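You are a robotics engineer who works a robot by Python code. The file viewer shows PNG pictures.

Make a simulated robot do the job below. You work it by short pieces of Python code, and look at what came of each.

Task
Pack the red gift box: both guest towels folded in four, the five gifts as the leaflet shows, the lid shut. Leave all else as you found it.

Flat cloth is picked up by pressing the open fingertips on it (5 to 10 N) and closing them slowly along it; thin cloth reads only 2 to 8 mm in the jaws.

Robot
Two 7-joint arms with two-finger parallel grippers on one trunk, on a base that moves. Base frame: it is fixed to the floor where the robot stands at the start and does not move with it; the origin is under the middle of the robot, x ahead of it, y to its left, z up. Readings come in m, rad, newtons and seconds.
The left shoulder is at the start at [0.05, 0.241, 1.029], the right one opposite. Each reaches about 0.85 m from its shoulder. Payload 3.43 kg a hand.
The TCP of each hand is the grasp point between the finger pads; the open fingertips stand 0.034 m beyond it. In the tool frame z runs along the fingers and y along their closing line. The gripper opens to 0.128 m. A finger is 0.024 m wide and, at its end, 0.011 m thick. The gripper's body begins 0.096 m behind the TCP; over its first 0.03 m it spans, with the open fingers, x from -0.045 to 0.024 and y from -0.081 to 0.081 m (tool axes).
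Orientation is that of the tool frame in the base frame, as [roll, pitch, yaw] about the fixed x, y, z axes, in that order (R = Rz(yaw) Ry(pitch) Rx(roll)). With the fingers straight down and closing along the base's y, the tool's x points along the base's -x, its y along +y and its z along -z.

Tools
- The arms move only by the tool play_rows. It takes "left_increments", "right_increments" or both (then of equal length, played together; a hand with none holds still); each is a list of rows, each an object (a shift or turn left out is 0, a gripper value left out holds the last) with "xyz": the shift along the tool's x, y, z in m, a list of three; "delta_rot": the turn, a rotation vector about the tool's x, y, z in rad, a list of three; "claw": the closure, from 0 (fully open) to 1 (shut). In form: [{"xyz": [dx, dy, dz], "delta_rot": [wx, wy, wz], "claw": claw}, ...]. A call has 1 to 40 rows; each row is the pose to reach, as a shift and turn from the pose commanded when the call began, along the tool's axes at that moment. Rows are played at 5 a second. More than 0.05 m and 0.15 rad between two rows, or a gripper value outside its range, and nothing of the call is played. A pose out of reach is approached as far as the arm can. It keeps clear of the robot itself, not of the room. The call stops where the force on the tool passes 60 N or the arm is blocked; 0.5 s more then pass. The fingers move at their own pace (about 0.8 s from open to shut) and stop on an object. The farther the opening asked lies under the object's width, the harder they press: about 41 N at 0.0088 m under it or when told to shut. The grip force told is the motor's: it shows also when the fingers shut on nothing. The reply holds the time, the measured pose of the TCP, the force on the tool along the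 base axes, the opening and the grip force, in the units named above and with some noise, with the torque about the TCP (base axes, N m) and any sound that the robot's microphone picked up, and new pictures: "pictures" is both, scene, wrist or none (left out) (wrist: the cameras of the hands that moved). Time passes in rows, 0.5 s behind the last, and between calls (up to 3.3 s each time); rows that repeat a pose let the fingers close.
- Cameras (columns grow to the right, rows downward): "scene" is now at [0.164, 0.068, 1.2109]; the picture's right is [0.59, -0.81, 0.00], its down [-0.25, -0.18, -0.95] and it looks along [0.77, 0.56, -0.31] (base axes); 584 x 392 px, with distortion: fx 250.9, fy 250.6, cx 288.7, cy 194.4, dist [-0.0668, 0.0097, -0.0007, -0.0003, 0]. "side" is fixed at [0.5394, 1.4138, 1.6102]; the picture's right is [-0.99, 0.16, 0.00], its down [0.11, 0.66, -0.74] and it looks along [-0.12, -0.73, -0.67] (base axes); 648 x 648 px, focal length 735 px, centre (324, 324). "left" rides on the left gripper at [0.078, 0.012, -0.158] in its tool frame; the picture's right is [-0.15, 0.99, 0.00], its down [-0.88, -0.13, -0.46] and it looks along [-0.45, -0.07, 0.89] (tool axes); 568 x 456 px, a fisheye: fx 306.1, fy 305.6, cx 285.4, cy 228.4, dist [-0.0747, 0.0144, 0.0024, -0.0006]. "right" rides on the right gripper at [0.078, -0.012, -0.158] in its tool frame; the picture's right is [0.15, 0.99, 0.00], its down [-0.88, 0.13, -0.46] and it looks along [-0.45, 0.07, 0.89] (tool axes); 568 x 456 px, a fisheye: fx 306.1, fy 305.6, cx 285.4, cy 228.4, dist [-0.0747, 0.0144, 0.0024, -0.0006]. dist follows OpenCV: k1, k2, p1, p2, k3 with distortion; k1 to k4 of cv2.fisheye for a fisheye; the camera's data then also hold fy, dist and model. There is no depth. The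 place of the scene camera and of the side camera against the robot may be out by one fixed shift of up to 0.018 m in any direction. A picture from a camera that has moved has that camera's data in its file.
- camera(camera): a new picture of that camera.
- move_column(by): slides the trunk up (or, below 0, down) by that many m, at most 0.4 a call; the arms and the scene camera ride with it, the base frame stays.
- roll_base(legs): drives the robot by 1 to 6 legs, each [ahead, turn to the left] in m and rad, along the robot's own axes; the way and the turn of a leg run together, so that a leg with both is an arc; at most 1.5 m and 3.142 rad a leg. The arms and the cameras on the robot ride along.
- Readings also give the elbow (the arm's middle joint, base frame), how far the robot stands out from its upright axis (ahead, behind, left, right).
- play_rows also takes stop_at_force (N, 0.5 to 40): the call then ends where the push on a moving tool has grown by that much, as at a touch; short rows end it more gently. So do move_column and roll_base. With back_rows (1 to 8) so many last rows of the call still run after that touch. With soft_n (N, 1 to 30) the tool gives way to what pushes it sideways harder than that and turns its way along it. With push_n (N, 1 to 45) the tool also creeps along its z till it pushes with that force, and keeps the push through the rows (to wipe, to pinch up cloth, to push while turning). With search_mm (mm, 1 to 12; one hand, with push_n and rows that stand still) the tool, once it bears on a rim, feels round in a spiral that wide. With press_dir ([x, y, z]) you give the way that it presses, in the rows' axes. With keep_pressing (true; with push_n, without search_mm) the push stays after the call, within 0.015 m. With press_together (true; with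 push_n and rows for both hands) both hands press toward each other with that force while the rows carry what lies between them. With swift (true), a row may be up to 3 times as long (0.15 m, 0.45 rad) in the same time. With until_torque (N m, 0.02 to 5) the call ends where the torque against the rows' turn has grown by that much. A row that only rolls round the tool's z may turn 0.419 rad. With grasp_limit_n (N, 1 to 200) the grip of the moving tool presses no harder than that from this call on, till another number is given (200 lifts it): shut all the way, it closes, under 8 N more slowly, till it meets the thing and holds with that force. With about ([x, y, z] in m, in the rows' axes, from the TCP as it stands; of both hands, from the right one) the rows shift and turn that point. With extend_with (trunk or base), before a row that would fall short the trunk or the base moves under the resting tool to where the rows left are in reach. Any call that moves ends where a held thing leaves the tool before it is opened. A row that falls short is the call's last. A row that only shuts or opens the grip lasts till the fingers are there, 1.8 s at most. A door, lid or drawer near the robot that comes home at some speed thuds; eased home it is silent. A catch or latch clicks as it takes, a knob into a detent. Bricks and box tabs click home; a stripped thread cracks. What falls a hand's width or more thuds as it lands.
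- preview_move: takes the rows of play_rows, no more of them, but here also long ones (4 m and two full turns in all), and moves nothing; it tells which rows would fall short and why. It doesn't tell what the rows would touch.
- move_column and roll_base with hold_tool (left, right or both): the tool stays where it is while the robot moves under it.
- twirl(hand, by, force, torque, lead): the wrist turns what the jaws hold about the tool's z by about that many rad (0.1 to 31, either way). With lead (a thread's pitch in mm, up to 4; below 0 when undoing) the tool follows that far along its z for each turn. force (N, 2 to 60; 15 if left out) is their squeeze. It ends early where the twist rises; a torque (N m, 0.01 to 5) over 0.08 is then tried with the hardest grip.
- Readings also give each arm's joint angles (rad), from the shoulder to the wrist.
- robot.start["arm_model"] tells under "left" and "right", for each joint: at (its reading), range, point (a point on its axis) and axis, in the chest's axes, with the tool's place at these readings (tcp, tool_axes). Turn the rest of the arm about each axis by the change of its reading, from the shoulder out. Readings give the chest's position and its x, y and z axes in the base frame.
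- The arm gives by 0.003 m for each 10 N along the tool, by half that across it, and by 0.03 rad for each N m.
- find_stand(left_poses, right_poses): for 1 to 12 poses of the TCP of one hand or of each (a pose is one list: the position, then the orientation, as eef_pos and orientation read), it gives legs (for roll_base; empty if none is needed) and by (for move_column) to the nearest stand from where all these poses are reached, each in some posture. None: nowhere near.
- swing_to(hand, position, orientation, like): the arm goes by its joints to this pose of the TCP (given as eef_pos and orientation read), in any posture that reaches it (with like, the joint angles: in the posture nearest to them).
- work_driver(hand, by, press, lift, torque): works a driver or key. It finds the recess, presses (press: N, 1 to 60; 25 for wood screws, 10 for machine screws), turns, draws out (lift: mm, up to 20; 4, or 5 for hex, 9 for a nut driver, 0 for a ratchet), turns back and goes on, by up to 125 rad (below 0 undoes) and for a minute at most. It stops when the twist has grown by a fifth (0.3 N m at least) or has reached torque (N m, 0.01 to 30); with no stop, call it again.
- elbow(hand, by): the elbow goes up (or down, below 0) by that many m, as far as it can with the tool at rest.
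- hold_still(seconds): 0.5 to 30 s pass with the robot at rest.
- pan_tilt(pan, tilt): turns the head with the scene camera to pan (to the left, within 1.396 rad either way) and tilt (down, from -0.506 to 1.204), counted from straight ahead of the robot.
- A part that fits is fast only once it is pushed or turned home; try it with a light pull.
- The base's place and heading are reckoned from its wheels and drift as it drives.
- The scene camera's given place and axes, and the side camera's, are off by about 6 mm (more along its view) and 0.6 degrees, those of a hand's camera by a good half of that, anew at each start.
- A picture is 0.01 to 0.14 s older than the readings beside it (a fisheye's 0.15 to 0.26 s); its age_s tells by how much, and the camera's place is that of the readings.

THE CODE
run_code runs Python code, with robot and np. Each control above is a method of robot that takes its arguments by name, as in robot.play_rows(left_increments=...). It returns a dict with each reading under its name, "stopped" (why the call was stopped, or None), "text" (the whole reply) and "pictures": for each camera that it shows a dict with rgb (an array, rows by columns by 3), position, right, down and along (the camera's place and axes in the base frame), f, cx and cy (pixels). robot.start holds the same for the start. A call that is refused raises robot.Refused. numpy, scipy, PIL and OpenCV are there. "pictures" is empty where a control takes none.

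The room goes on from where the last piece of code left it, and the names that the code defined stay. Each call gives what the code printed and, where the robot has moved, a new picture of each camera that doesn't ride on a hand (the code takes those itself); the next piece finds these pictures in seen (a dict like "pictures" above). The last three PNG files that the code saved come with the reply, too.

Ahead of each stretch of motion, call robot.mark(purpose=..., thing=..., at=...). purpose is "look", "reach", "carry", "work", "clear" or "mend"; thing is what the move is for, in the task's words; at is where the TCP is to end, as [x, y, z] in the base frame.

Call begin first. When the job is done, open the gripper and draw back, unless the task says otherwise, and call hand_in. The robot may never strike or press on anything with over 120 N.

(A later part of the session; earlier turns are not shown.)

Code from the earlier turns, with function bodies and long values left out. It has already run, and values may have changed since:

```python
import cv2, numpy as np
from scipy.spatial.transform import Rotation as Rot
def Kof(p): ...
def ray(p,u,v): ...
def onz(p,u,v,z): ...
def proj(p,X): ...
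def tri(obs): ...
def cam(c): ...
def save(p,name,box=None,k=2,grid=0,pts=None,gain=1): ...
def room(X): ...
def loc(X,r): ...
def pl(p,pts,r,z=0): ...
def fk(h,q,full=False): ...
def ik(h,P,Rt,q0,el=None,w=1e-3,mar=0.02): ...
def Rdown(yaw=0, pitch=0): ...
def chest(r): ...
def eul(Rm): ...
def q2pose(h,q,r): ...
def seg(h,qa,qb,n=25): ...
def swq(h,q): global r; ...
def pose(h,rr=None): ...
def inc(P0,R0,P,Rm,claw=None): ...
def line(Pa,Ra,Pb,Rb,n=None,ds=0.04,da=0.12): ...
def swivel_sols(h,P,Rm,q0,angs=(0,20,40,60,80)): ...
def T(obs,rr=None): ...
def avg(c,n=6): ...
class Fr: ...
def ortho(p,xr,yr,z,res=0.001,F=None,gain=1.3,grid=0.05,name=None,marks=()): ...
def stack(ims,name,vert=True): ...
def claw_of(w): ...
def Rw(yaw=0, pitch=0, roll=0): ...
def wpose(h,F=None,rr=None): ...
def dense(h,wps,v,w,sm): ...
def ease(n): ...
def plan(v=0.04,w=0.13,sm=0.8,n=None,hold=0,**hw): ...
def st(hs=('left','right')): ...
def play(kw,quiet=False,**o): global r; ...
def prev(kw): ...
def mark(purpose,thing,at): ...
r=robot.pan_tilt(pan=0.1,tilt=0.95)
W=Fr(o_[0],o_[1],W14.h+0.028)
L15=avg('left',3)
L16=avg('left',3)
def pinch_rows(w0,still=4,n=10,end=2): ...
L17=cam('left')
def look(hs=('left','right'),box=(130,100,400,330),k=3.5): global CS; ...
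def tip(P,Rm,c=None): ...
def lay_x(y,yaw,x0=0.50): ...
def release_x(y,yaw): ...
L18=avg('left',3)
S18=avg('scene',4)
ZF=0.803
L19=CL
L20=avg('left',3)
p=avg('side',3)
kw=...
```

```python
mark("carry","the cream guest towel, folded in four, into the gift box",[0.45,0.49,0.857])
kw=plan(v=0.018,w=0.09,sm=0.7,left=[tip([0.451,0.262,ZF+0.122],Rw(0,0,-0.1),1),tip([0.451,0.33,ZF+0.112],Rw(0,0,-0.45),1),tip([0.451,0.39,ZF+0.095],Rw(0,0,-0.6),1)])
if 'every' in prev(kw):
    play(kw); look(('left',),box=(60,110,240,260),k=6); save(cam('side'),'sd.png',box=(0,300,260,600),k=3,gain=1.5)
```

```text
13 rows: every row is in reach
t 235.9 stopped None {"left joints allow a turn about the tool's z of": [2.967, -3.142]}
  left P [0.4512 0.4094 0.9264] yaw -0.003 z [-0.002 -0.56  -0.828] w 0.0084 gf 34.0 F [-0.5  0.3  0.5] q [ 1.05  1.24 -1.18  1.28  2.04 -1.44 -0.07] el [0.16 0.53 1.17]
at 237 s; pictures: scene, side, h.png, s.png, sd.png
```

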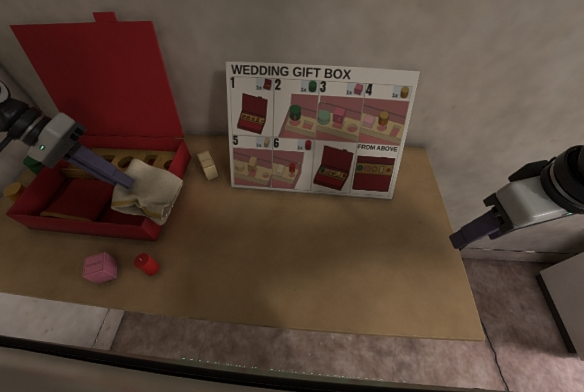

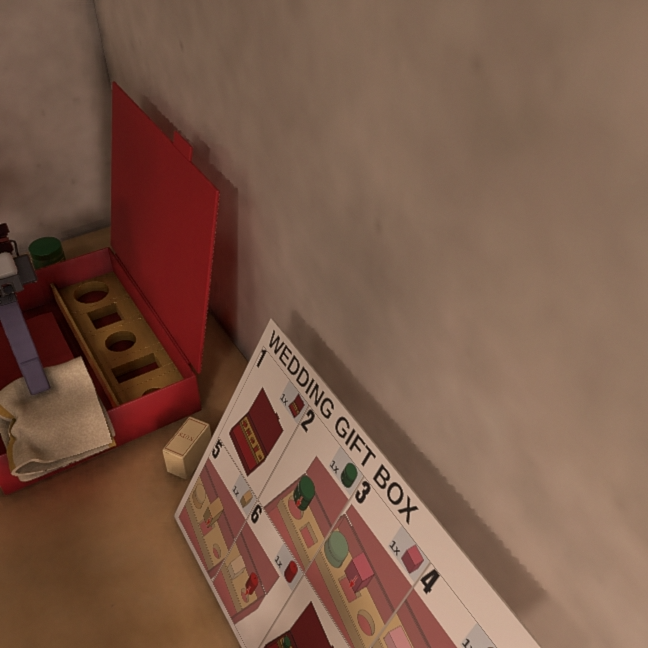

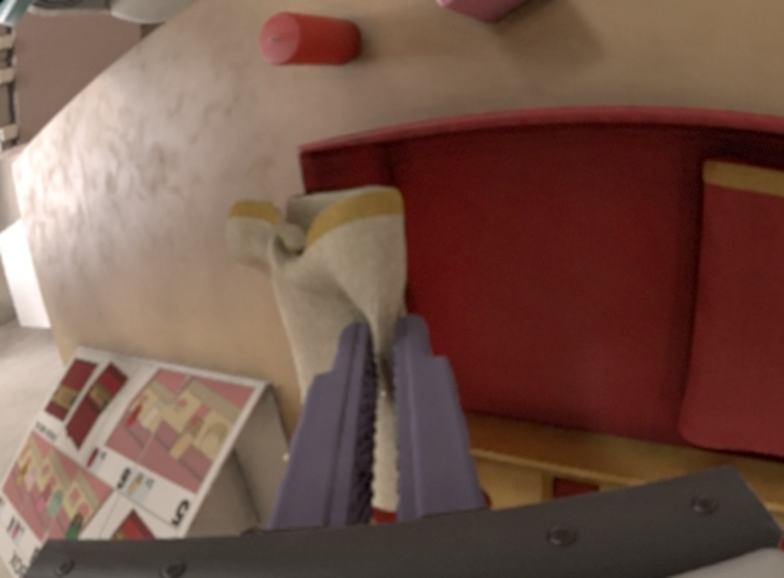

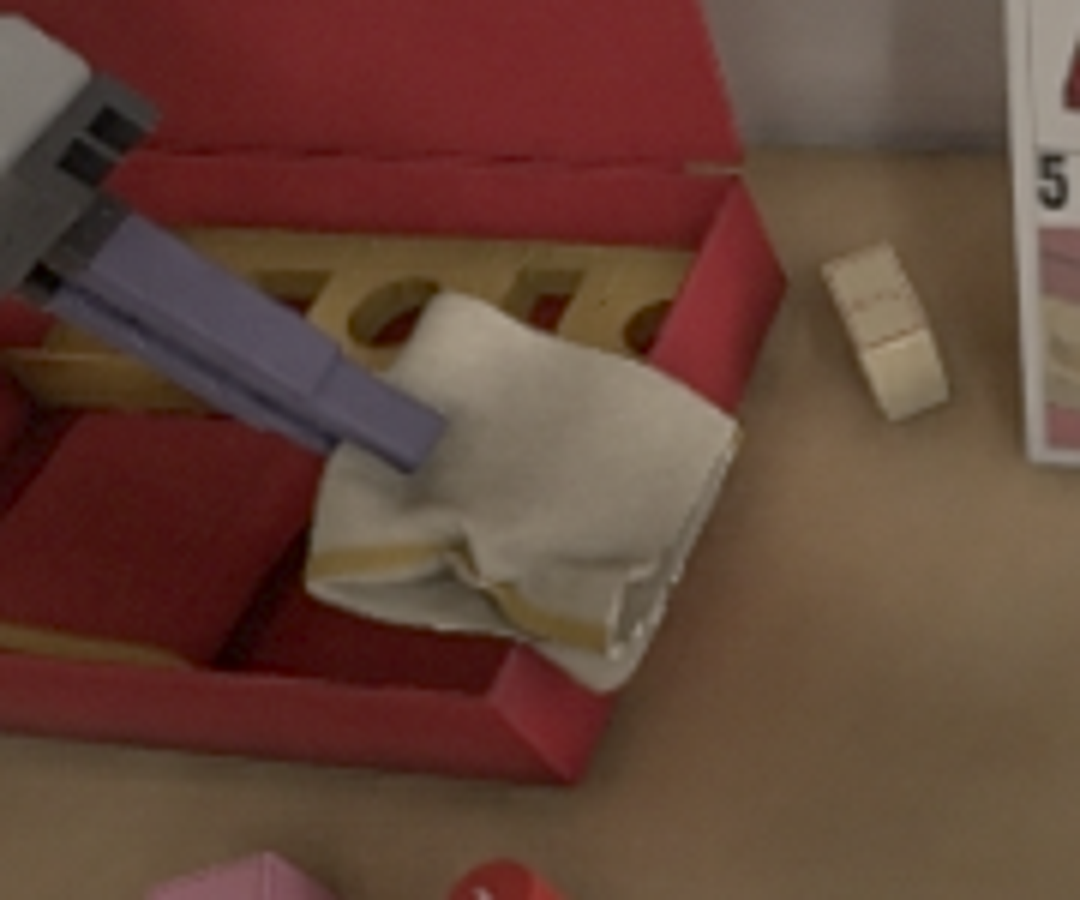

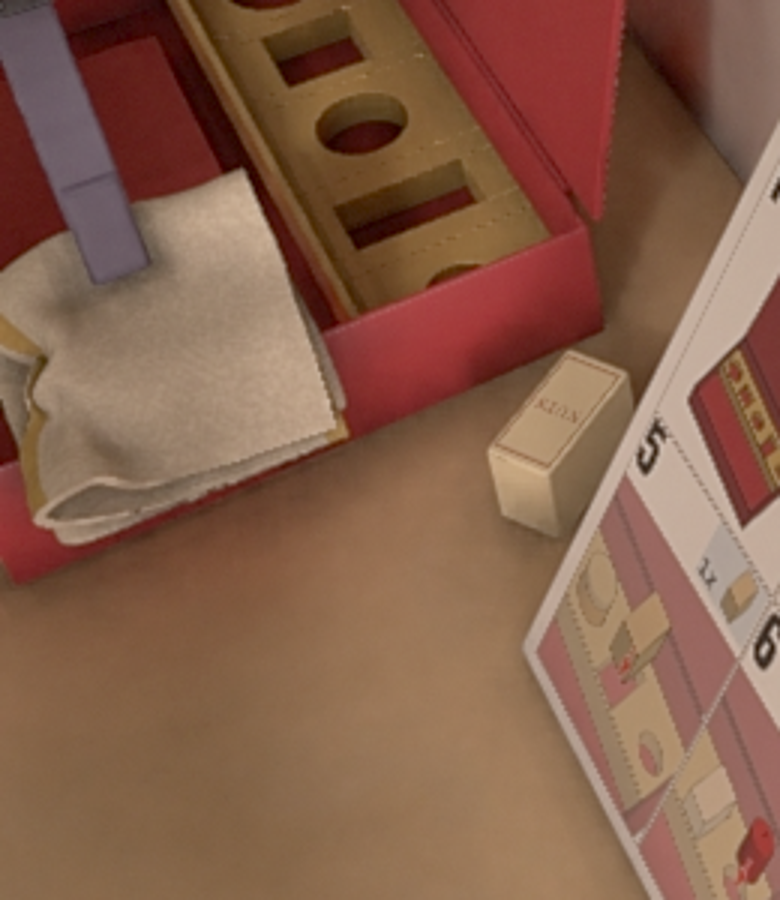

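```python
kw=plan(v=0.016,w=0.09,sm=0.6,left=[tip([0.451,0.432,ZF+0.076],Rw(0,0,-0.62),1),tip([0.451,0.460,ZF+0.054],Rw(0,0,-0.65),1),tip([0.451,0.474,ZF+0.028],Rw(0,0,-0.65),1)])
if 'every' in prev(kw):
    play(kw); look(('left',),box=(40,110,220,260),k=6); save(cam('side'),'sd.png',box=(0,270,260,570),k=3,gain=1.5)
```

```text
9 rows: every row is in reach
t 238.7 stopped None {"left joints allow a turn about the tool's z of": [2.443, -3.491]}
  left P [0.452  0.4929 0.8586] yaw 0.005 z [ 0.01  -0.606 -0.796] w 0.0084 gf 33.6 F [0.5 0.3 0.4] q [ 0.99  1.04 -1.16  0.67  2.06 -1.58 -0.51] el [0.2  0.5  1.13]
at 239 s; pictures: scene, side, h.png, s.png, sd.png
```

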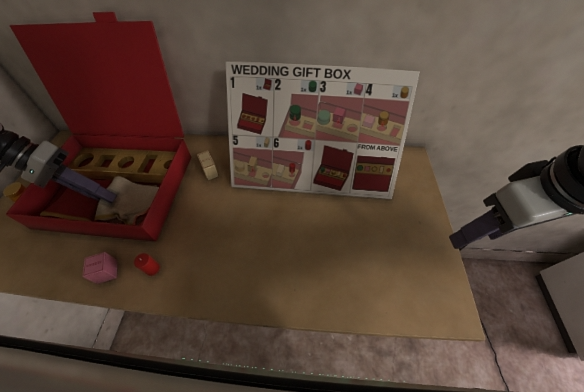

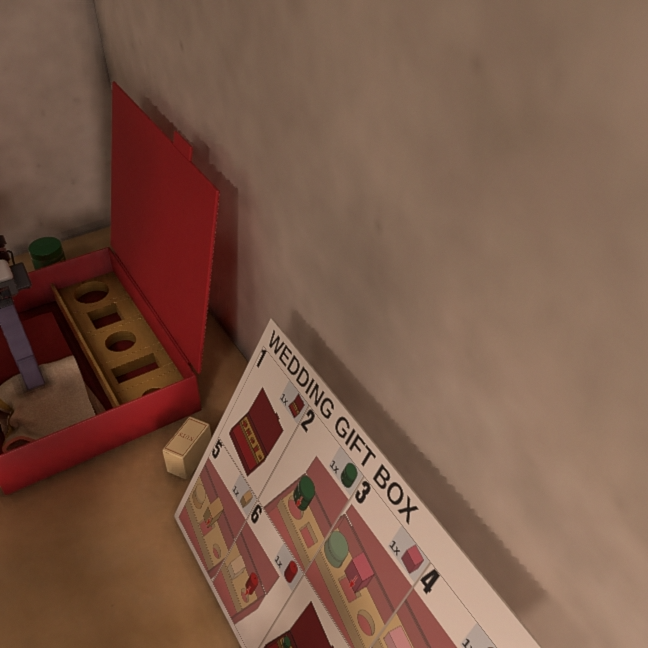

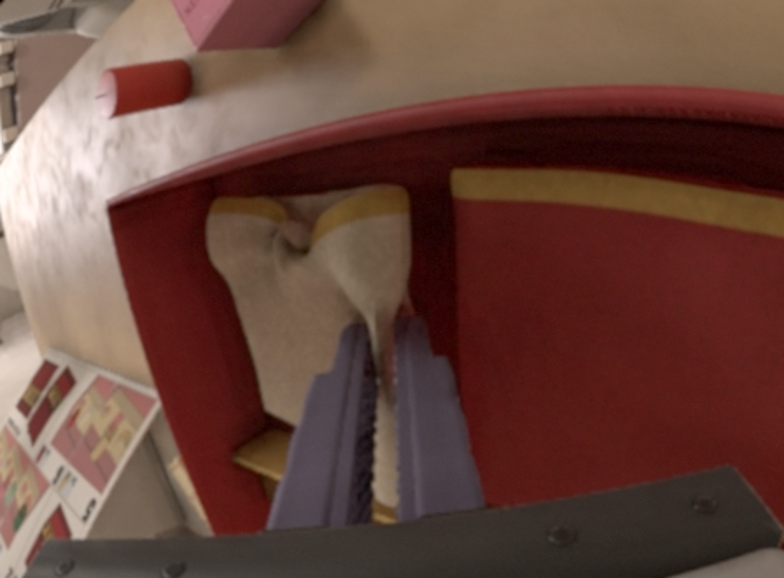

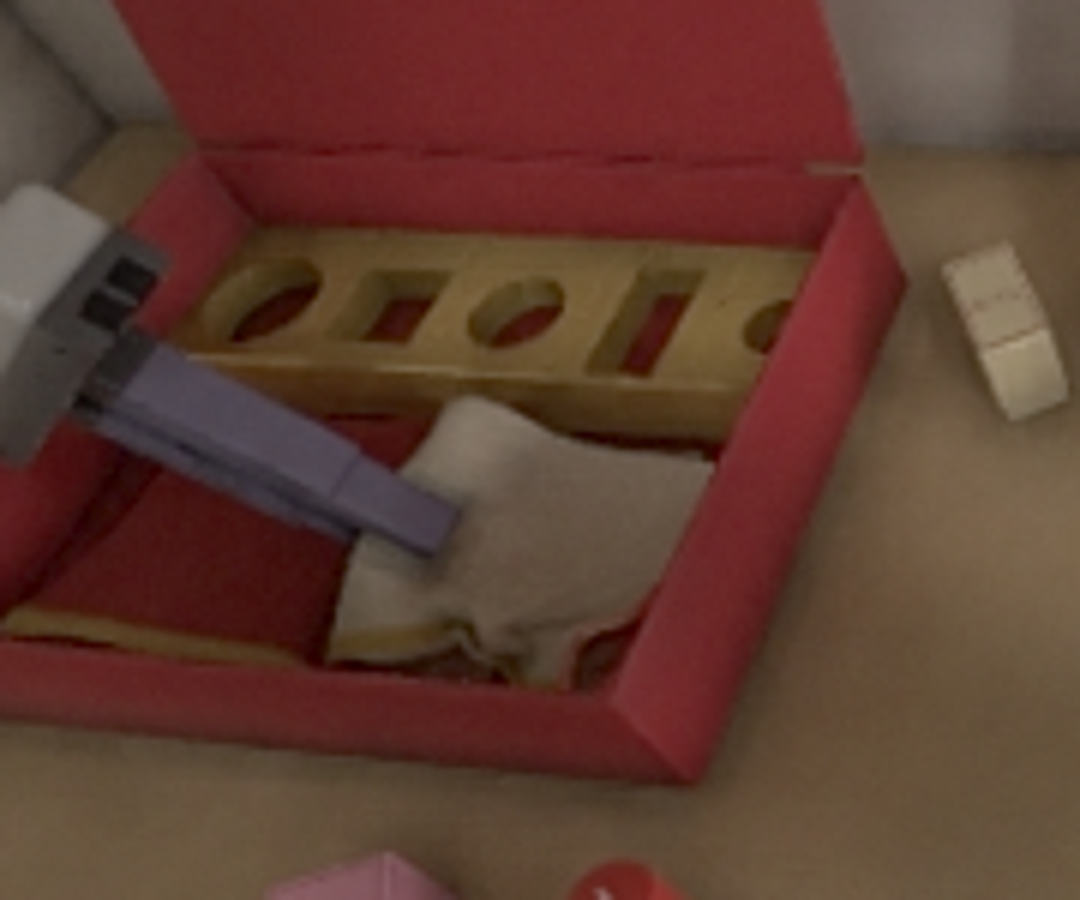

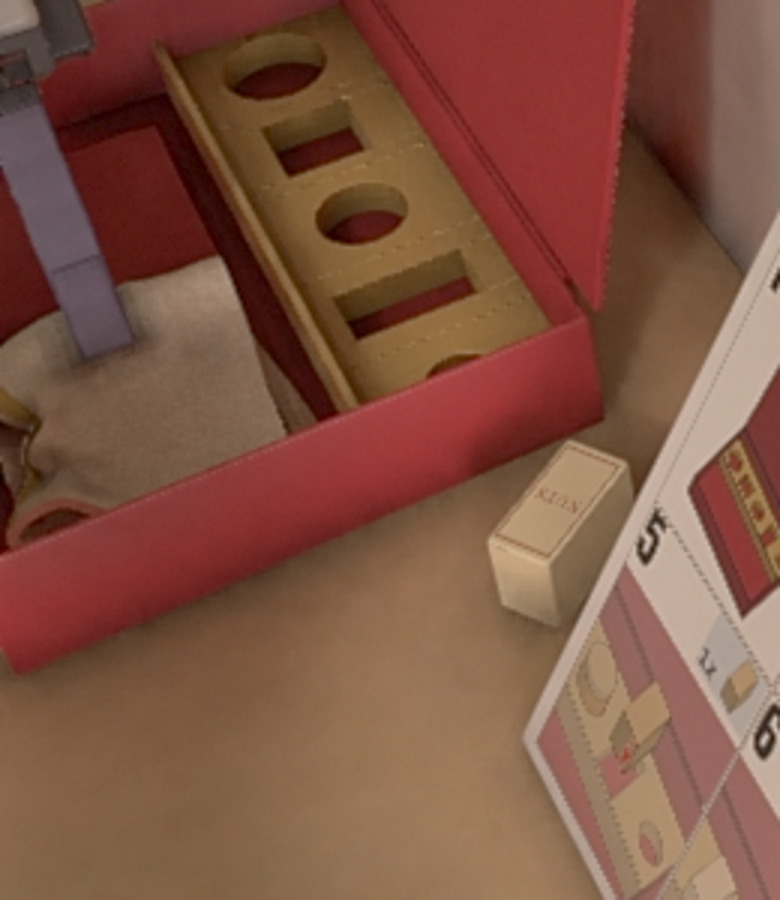

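```python
mark("clear","the cream guest towel in the gift box",[0.44,0.48,0.97])
play(plan(n=2,left=[tip([0.451,0.475,ZF+0.028],Rw(0,0,-0.65),claw_of(0.03))]),quiet=True)
kw=plan(v=0.03,left=[tip([0.451,0.503,ZF+0.064],Rw(0,0,-0.6)),tip([0.47,0.50,ZF+0.13],Rw(0,0,0),claw_of(0.075))])
play(kw); look(('left',),box=(40,110,220,260),k=6); save(avg('side',2),'sd.png',box=(0,270,260,570),k=3,gain=1.5)
L22=avg('left',3);r22=r
```

```text
t 241.7 stopped None {"left joints allow a turn about the tool's z of": [3.142, -2.793]}
  left P [0.4711 0.5012 0.9659] yaw 0.002 z [-0.004  0.    -1.   ] w 0.0755 gf 0.0 F [ 0.1 -0.4 -0.4] q [ 1.32  1.21 -1.29  1.37  1.48 -1.61  0.14] el [0.17 0.53 1.2 ]
at 242 s; pictures: scene, side, h.png, s.png, sd.png
```

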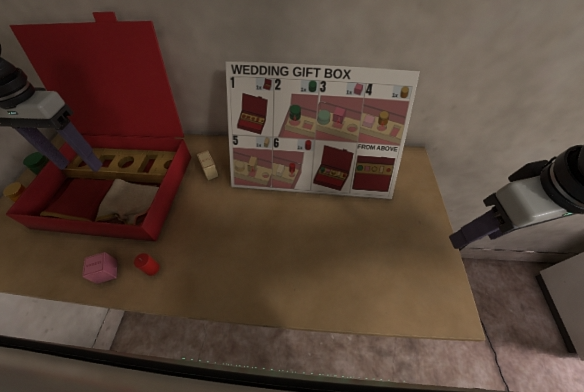

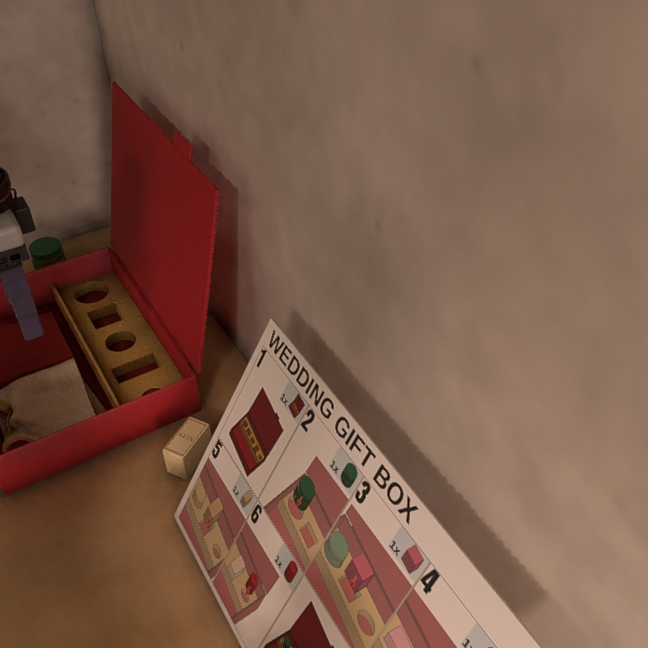

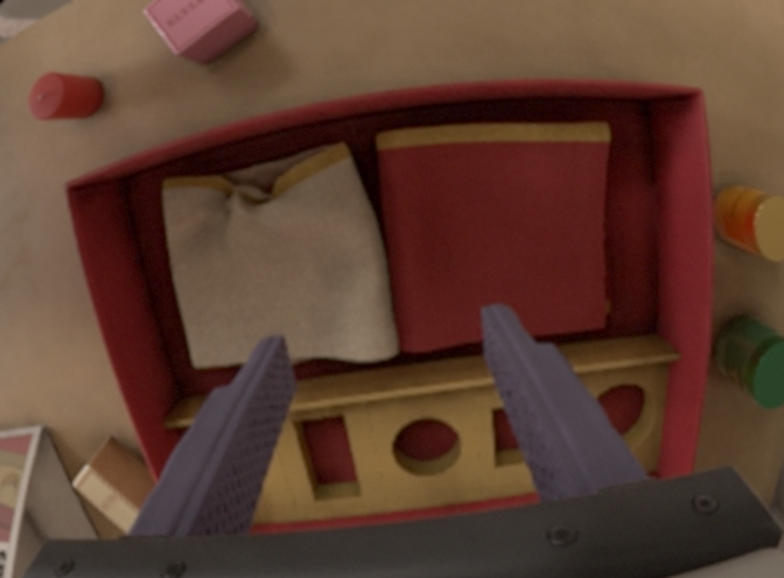

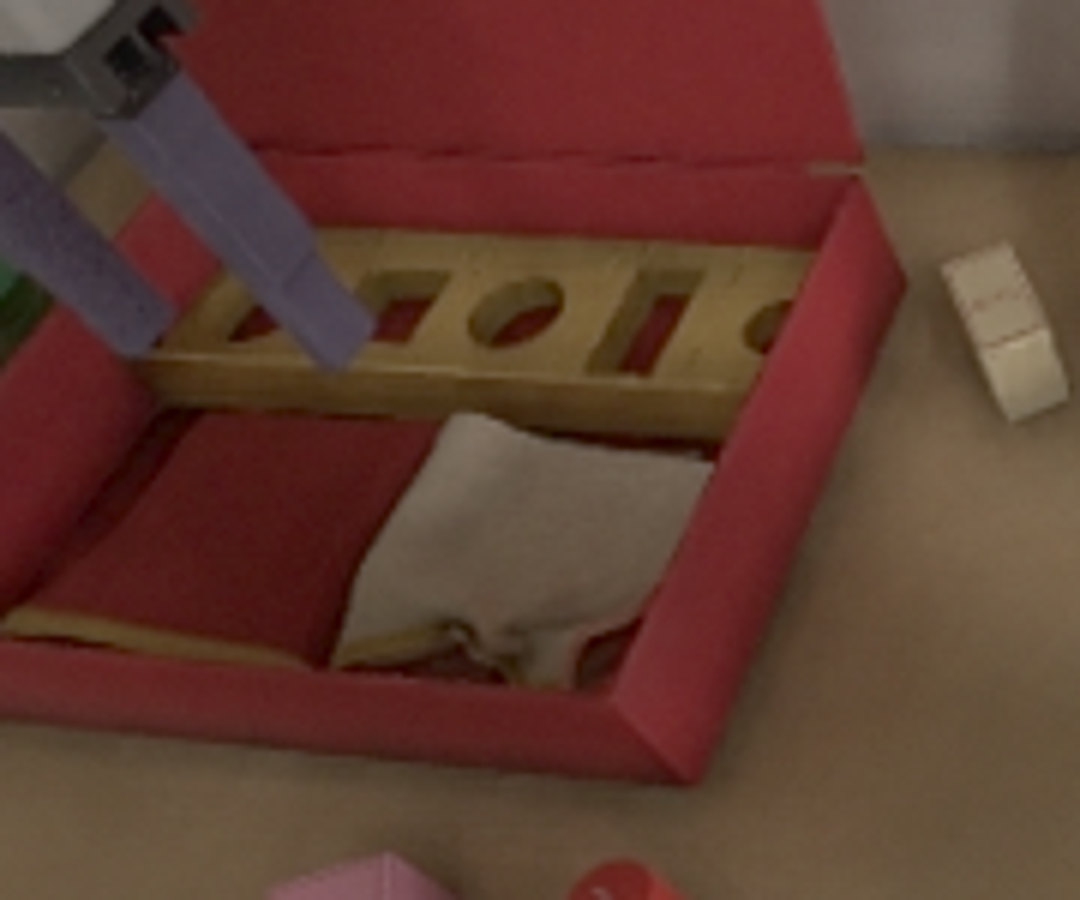

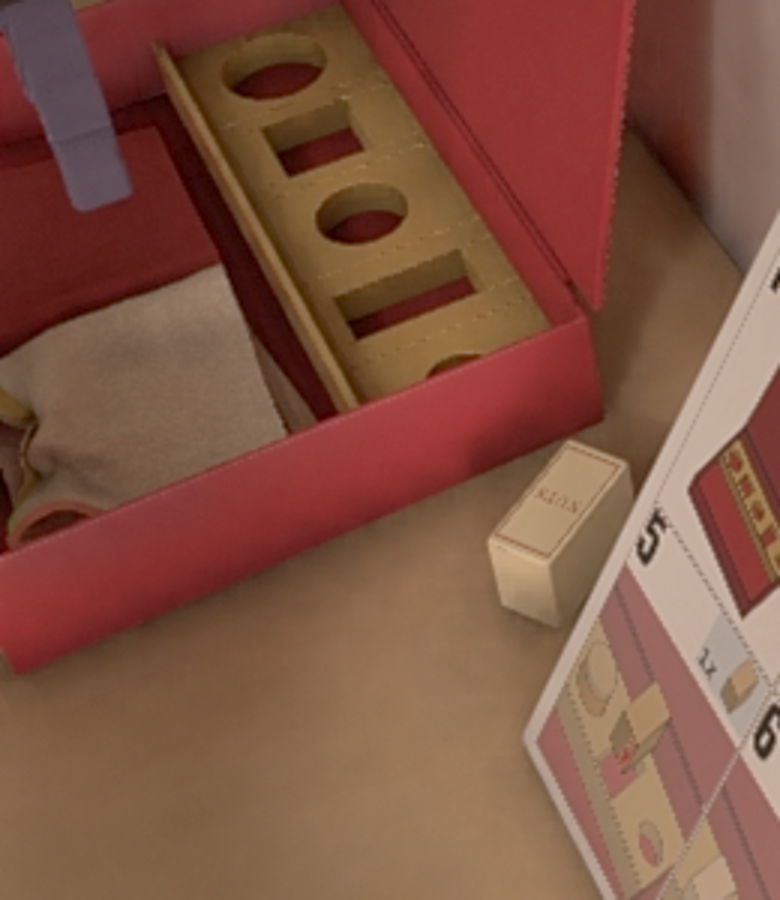

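```python
S22=avg('scene',8)
save(L22,'l.png',box=(130,60,310,230),k=6,gain=1.5,grid=20)
save(S22,'s.png',box=(85,165,165,235),k=12,gain=1.9,grid=10)
stack([ortho(L22,(0.35,0.55),(0.32,0.68),z,res=0.0004,grid=0.02,gain=1.6) for z in (0.82,)],'o.png')
```

```text
at 242 s; pictures: l.png, s.png, o.png
```

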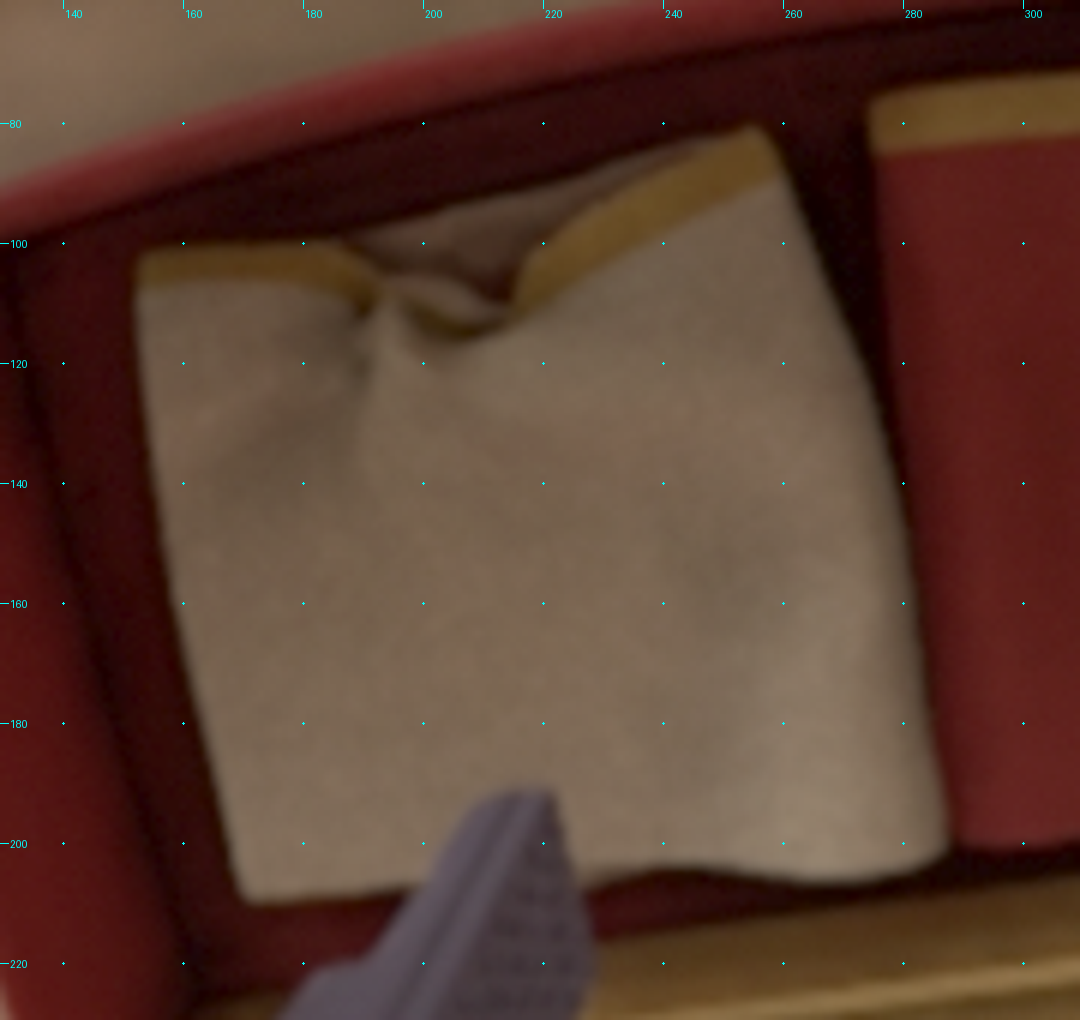

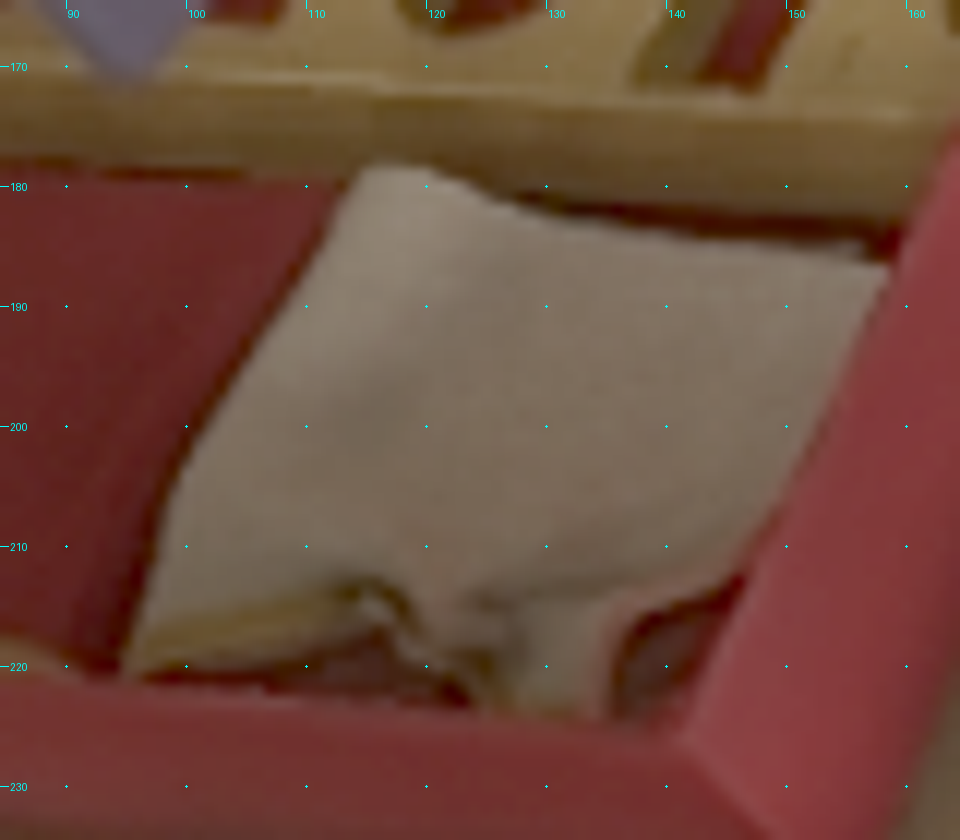

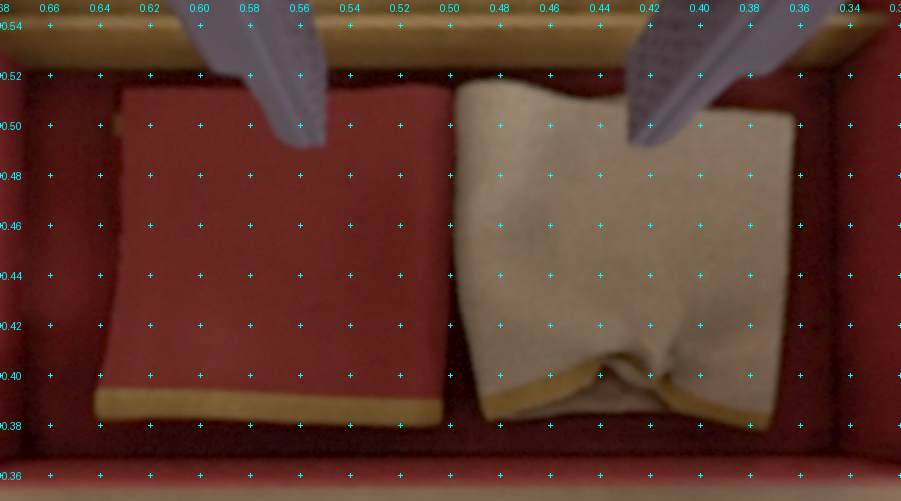

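```python
save(L20,'l20.png',box=(110,0,520,320),k=3.5,gain=1.7,grid=20)
save(L22,'l22.png',box=(70,0,520,320),k=3.3,gain=1.7,grid=20)
save(L19,'l19.png',box=(50,50,450,320),k=3.5,gain=1.7,grid=20)
```

```text
at 242 s; pictures: l20.png, l22.png, l19.png
```

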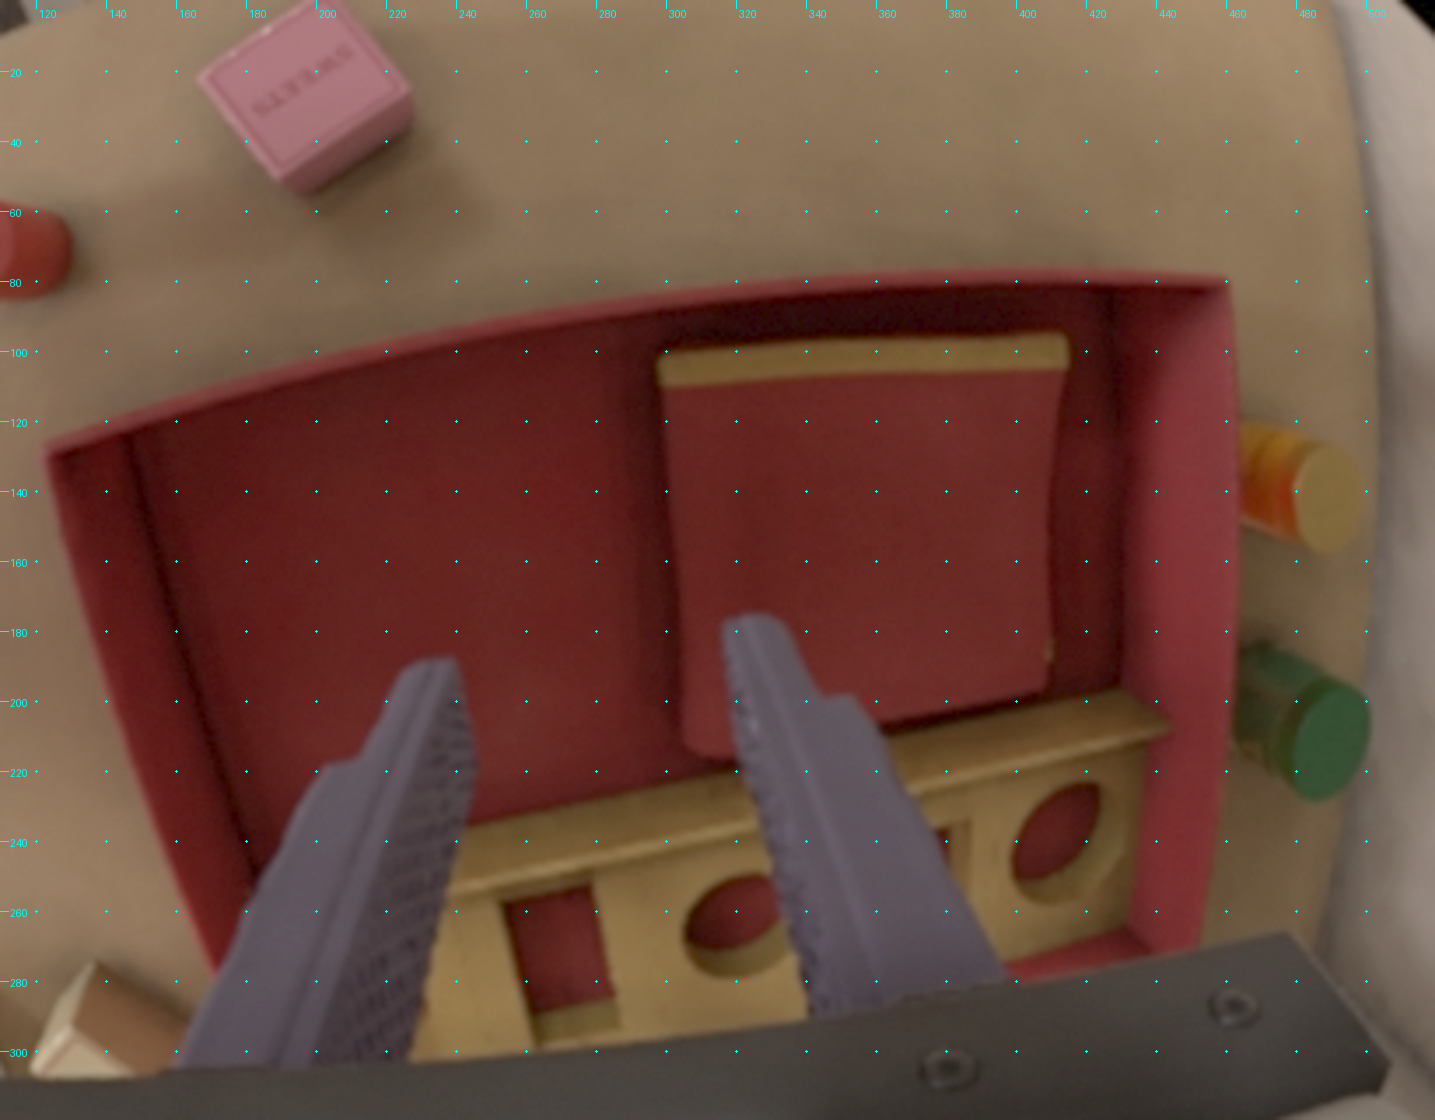

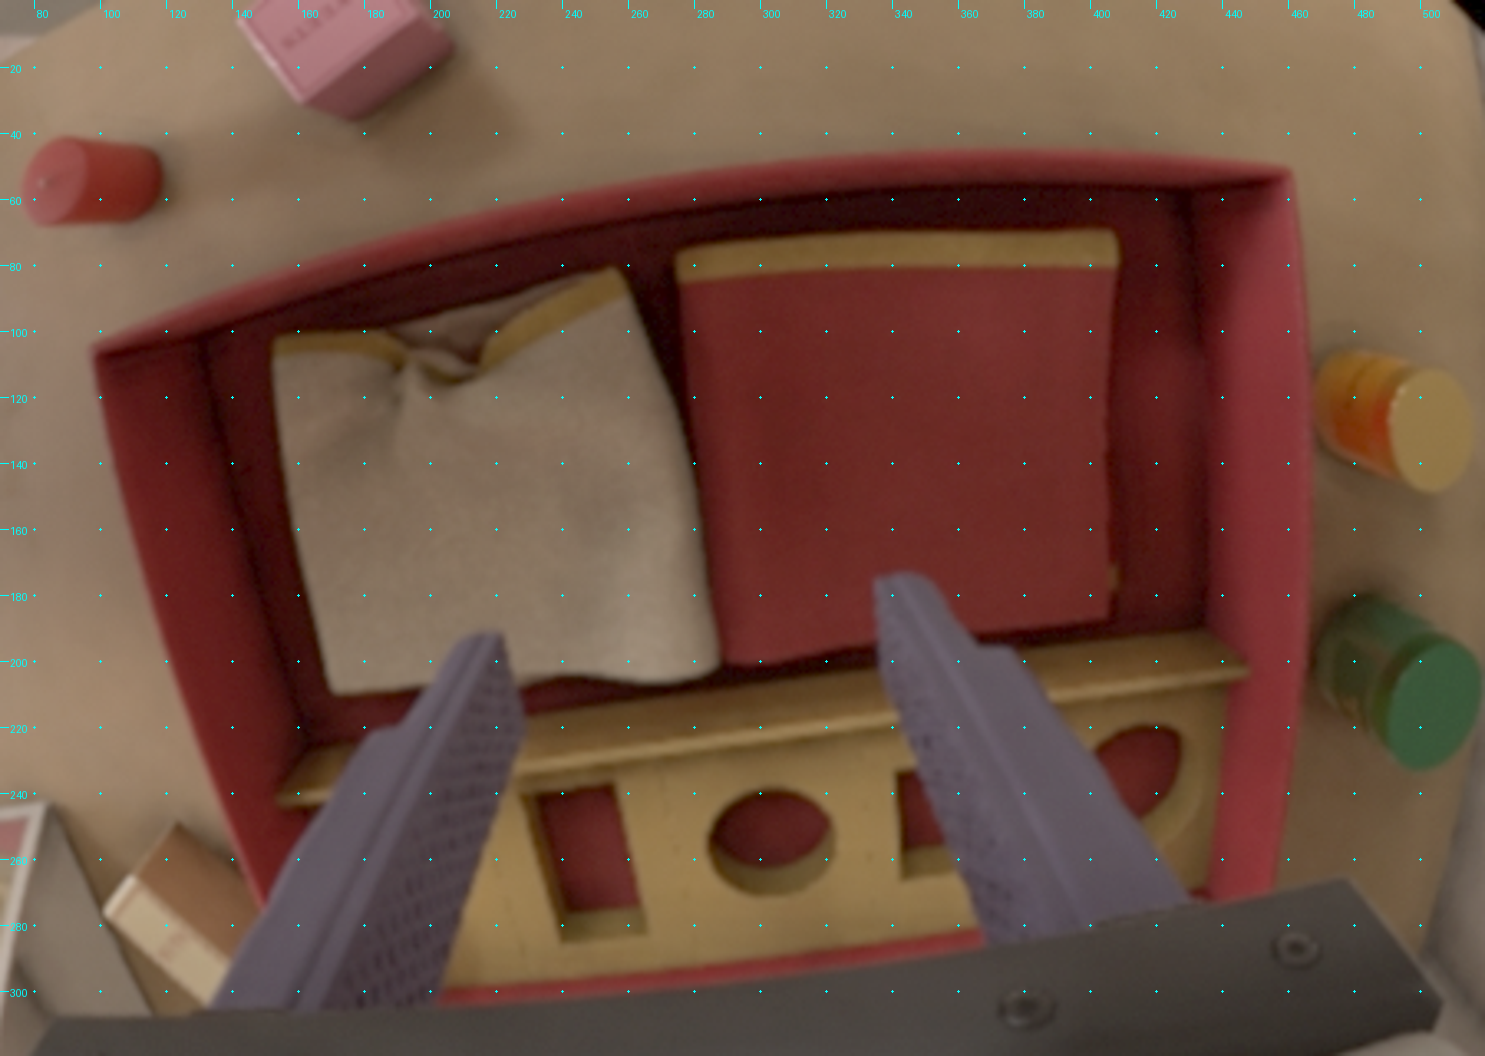

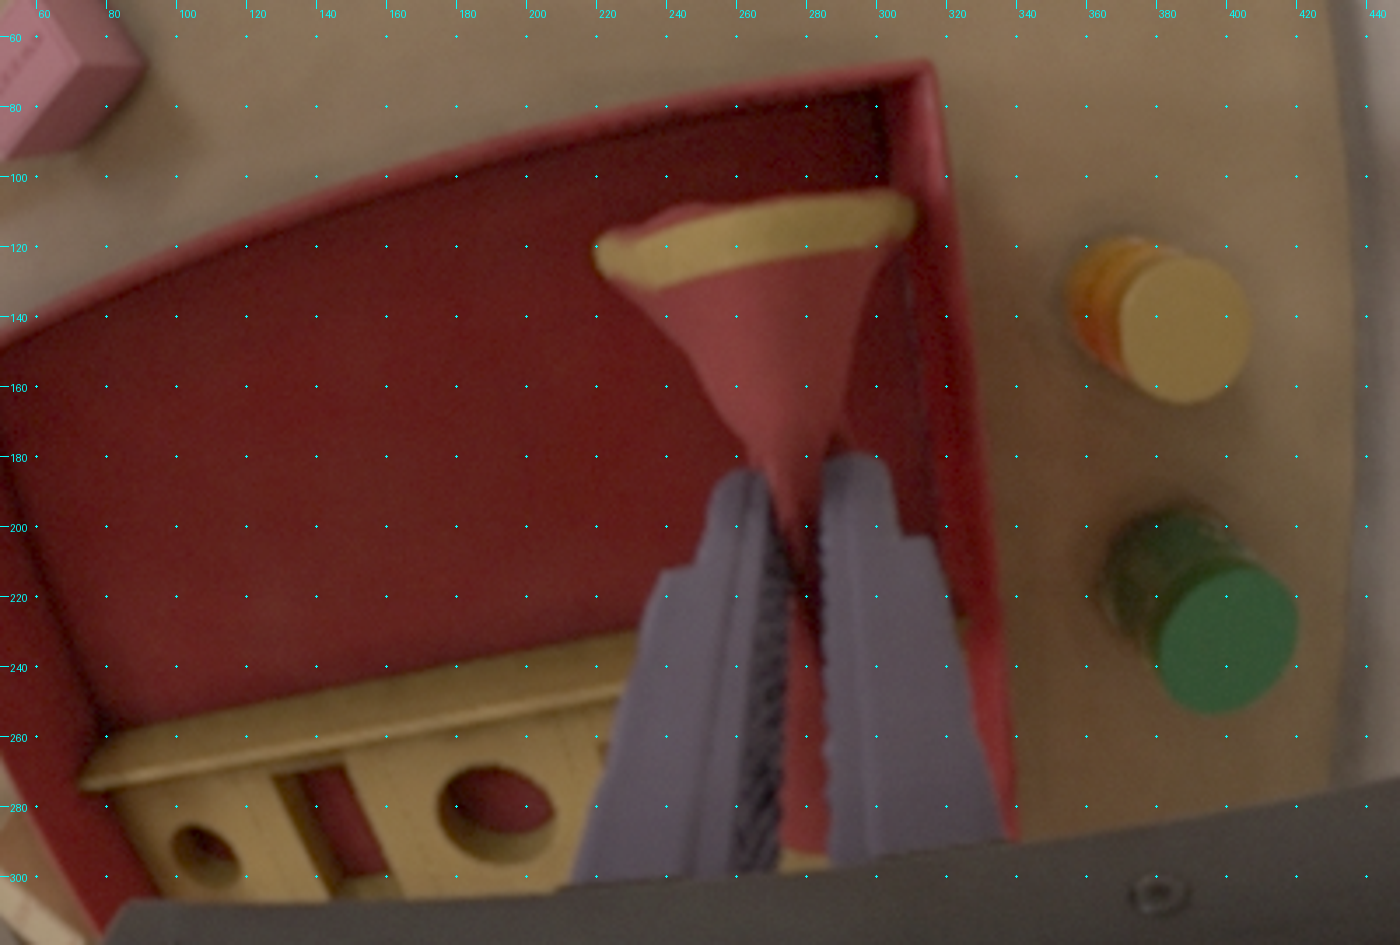

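```python
V=dict(L18=L18,L19=L19,L20=L20,L22=L22,L15=L15,L16=L16,L17=L17,S18=S18)
PT={
'box_nr':dict(L20=(122.1,126.1),L22=(97.4,104),L18=(430.2,88)),
'box_nl':dict(L20=(461,79),L22=(461,50.4),L19=(316.4,67)),
'div_l':dict(L20=(443.8,207.5),L22=(448.3,203.1),L18=(564.6,192.4)),
'div_r':dict(L22=(153.4,242.2),L19=(72,274)),
'rect_nr':dict(L20=(251.8,257),L22=(227,240.1),L19=(127.2,271.5),L18=(464.4,212.8)),
'rect_nl':dict(L20=(279.2,251.5),L22=(255.3,237),L19=(148.4,267.8),L18=(480.6,210.8)),
'rect_fl':dict(L20=(287.2,292.6),L22=(265.6,282),L18=(475.5,245.3)),
'rect_fr':dict(L20=(261.8,298.4),L22=(239.2,285),L18=(460,249)),
'sq_nr':dict(L22=(341,233.4),L18=(518.2,209.3)),
'sq_fr':dict(L22=(342.8,266.2),L18=(514.6,232.8)),
'green':dict(L20=(490,211.5),L22=(504.7,215.3),L19=(400.6,232.4)),
'yellow':dict(L20=(489,141.5),L22=(503.4,129.8),L19=(388,143.8)),
}
for k,o in PT.items():
    X,e=tri([(V[n],*uv) for n,uv in o.items()]); print(k,W.w(X).round(4),e)
```

```text
box_nr [0.3633 0.3329 0.8673] [[0.1, 1.4], [0.2, 0.9], [-0.0, -1.9]]
box_nl [0.3614 0.6806 0.8715] [[0.7, 0.0], [-1.1, -0.2], [0.4, 0.1]]
div_l [0.5364 0.6856 0.8281] [[0.4, -0.4], [-0.5, -0.8], [0.0, 0.8]]
div_r [0.5316 0.3389 0.8423] [[0.1, 0.2], [-0.0, -0.1]]
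rect_nr [0.553  0.4201 0.8189] [[-1.1, 0.4], [-0.6, 0.3], [0.9, -0.9], [0.6, 0.4]]
rect_nl [0.5532 0.454  0.8188] [[-1.1, 0.4], [-0.6, -0.1], [1.0, -0.5], [0.6, 0.2]]
rect_fl [0.6184 0.455  0.8179] [[-0.5, -0.5], [0.1, -0.5], [0.2, 0.9]]
rect_fr [0.6184 0.4206 0.8191] [[-0.2, -0.5], [-0.1, -0.2], [0.1, 0.7]]
sq_nr [0.5649 0.5531 0.8133] [[-0.1, -1.0], [0.1, 0.7]]
sq_fr [0.6098 0.5525 0.8163] [[-0.1, -0.7], [0.1, 0.5]]
green [0.5473 0.761  0.8547] [[0.7, 0.9], [-1.4, -2.3], [0.7, 1.4]]
yellow [0.4429 0.7478 0.8527] [[0.9, 0.5], [-1.5, -0.9], [0.6, 0.2]]
at 242 s; pictures: none, as the robot has not moved
```

```python
from scipy.ndimage import map_coordinates, gaussian_filter
def corr(p,d):
    q=dict(p); M=np.stack([p['right'],p['down'],p['along']],1).astype(float)
    U,_,Vt=np.linalg.svd(M); M=U@Vt
    q['position']=np.array(p['position'])+M@np.array(d[:3]); M2=M@Rot.from_rotvec(d[3:6]).as_matrix()
    q['right'],q['down'],q['along']=M2.T; return q
def toolcam(p,h,rr):
    P,Rm=pose(h,rr); q=dict(p); q['position']=Rm.T@(np.array(p['position'])-P)
    for k in ('right','down','along'): q[k]=Rm.T@np.array(p[k])
    return q
tl=toolcam(L22,'left',r22); print(tl['position'],tl['right'],tl['down'],tl['along'])
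for uv in [(477,266),(505,302),(87,308),(64,338)]:
    d=ray(tl,*uv);o=tl['position']; print(uv,o+d*(0.024-o[0])/d[0], o+d*(-0.096-o[2])/d[2])
for uv in [(335,175),(352,174),(364,195),(376,196),(435,271),(221,191),(208,195),(191,220),(182,222),(133,305),(229,217),(337,203)]:
    d=ray(tl,*uv);o=tl['position']; print(uv,o+d*(0.012-o[0])/d[0])
save(S22,'s.png',box=(0,0,230,300),k=4.5,gain=1.7,grid=20)
SD22=avg('side',4); save(SD22,'sd.png',box=(0,70,280,520),k=3,gain=1.5,grid=20)
save(L15,'l.png',box=(130,0,568,170),k=3.4,gain=1.5,grid=20)
```

```text
[ 0.0781  0.0118 -0.1589] [-0.1474  0.9891 -0.0004] [-0.8801 -0.1314 -0.4564] [-0.4515 -0.0669  0.8898]
(477, 266) [ 0.024   0.0634 -0.0949] [ 0.025   0.0625 -0.096 ]
(505, 302) [ 0.024   0.0635 -0.1129] [ 0.0041  0.0824 -0.096 ]
(87, 308) [ 0.024  -0.0685 -0.0944] [ 0.0253 -0.0665 -0.096 ]
(64, 338) [ 0.024  -0.0706 -0.1108] [ 0.0074 -0.0959 -0.096 ]
(335, 175) [0.012  0.0369 0.0427]
(352, 174) [0.012  0.0486 0.0405]
(364, 195) [0.012  0.0473 0.0001]
(376, 196) [ 0.012   0.0536 -0.0035]
(435, 271) [ 0.012   0.0567 -0.0782]
(221, 191) [ 0.012  -0.0445  0.0435]
(208, 195) [ 0.012  -0.0535  0.0394]
(191, 220) [ 0.012  -0.0546 -0.0014]
(182, 222) [ 0.012  -0.0603 -0.0023]
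(133, 305) [ 0.012  -0.0597 -0.0782]
(229, 217) [ 0.012  -0.0299 -0.0054]
(337, 203) [ 0.012   0.0304 -0.0065]
at 242 s; pictures: s.png, sd.png, l.png
```

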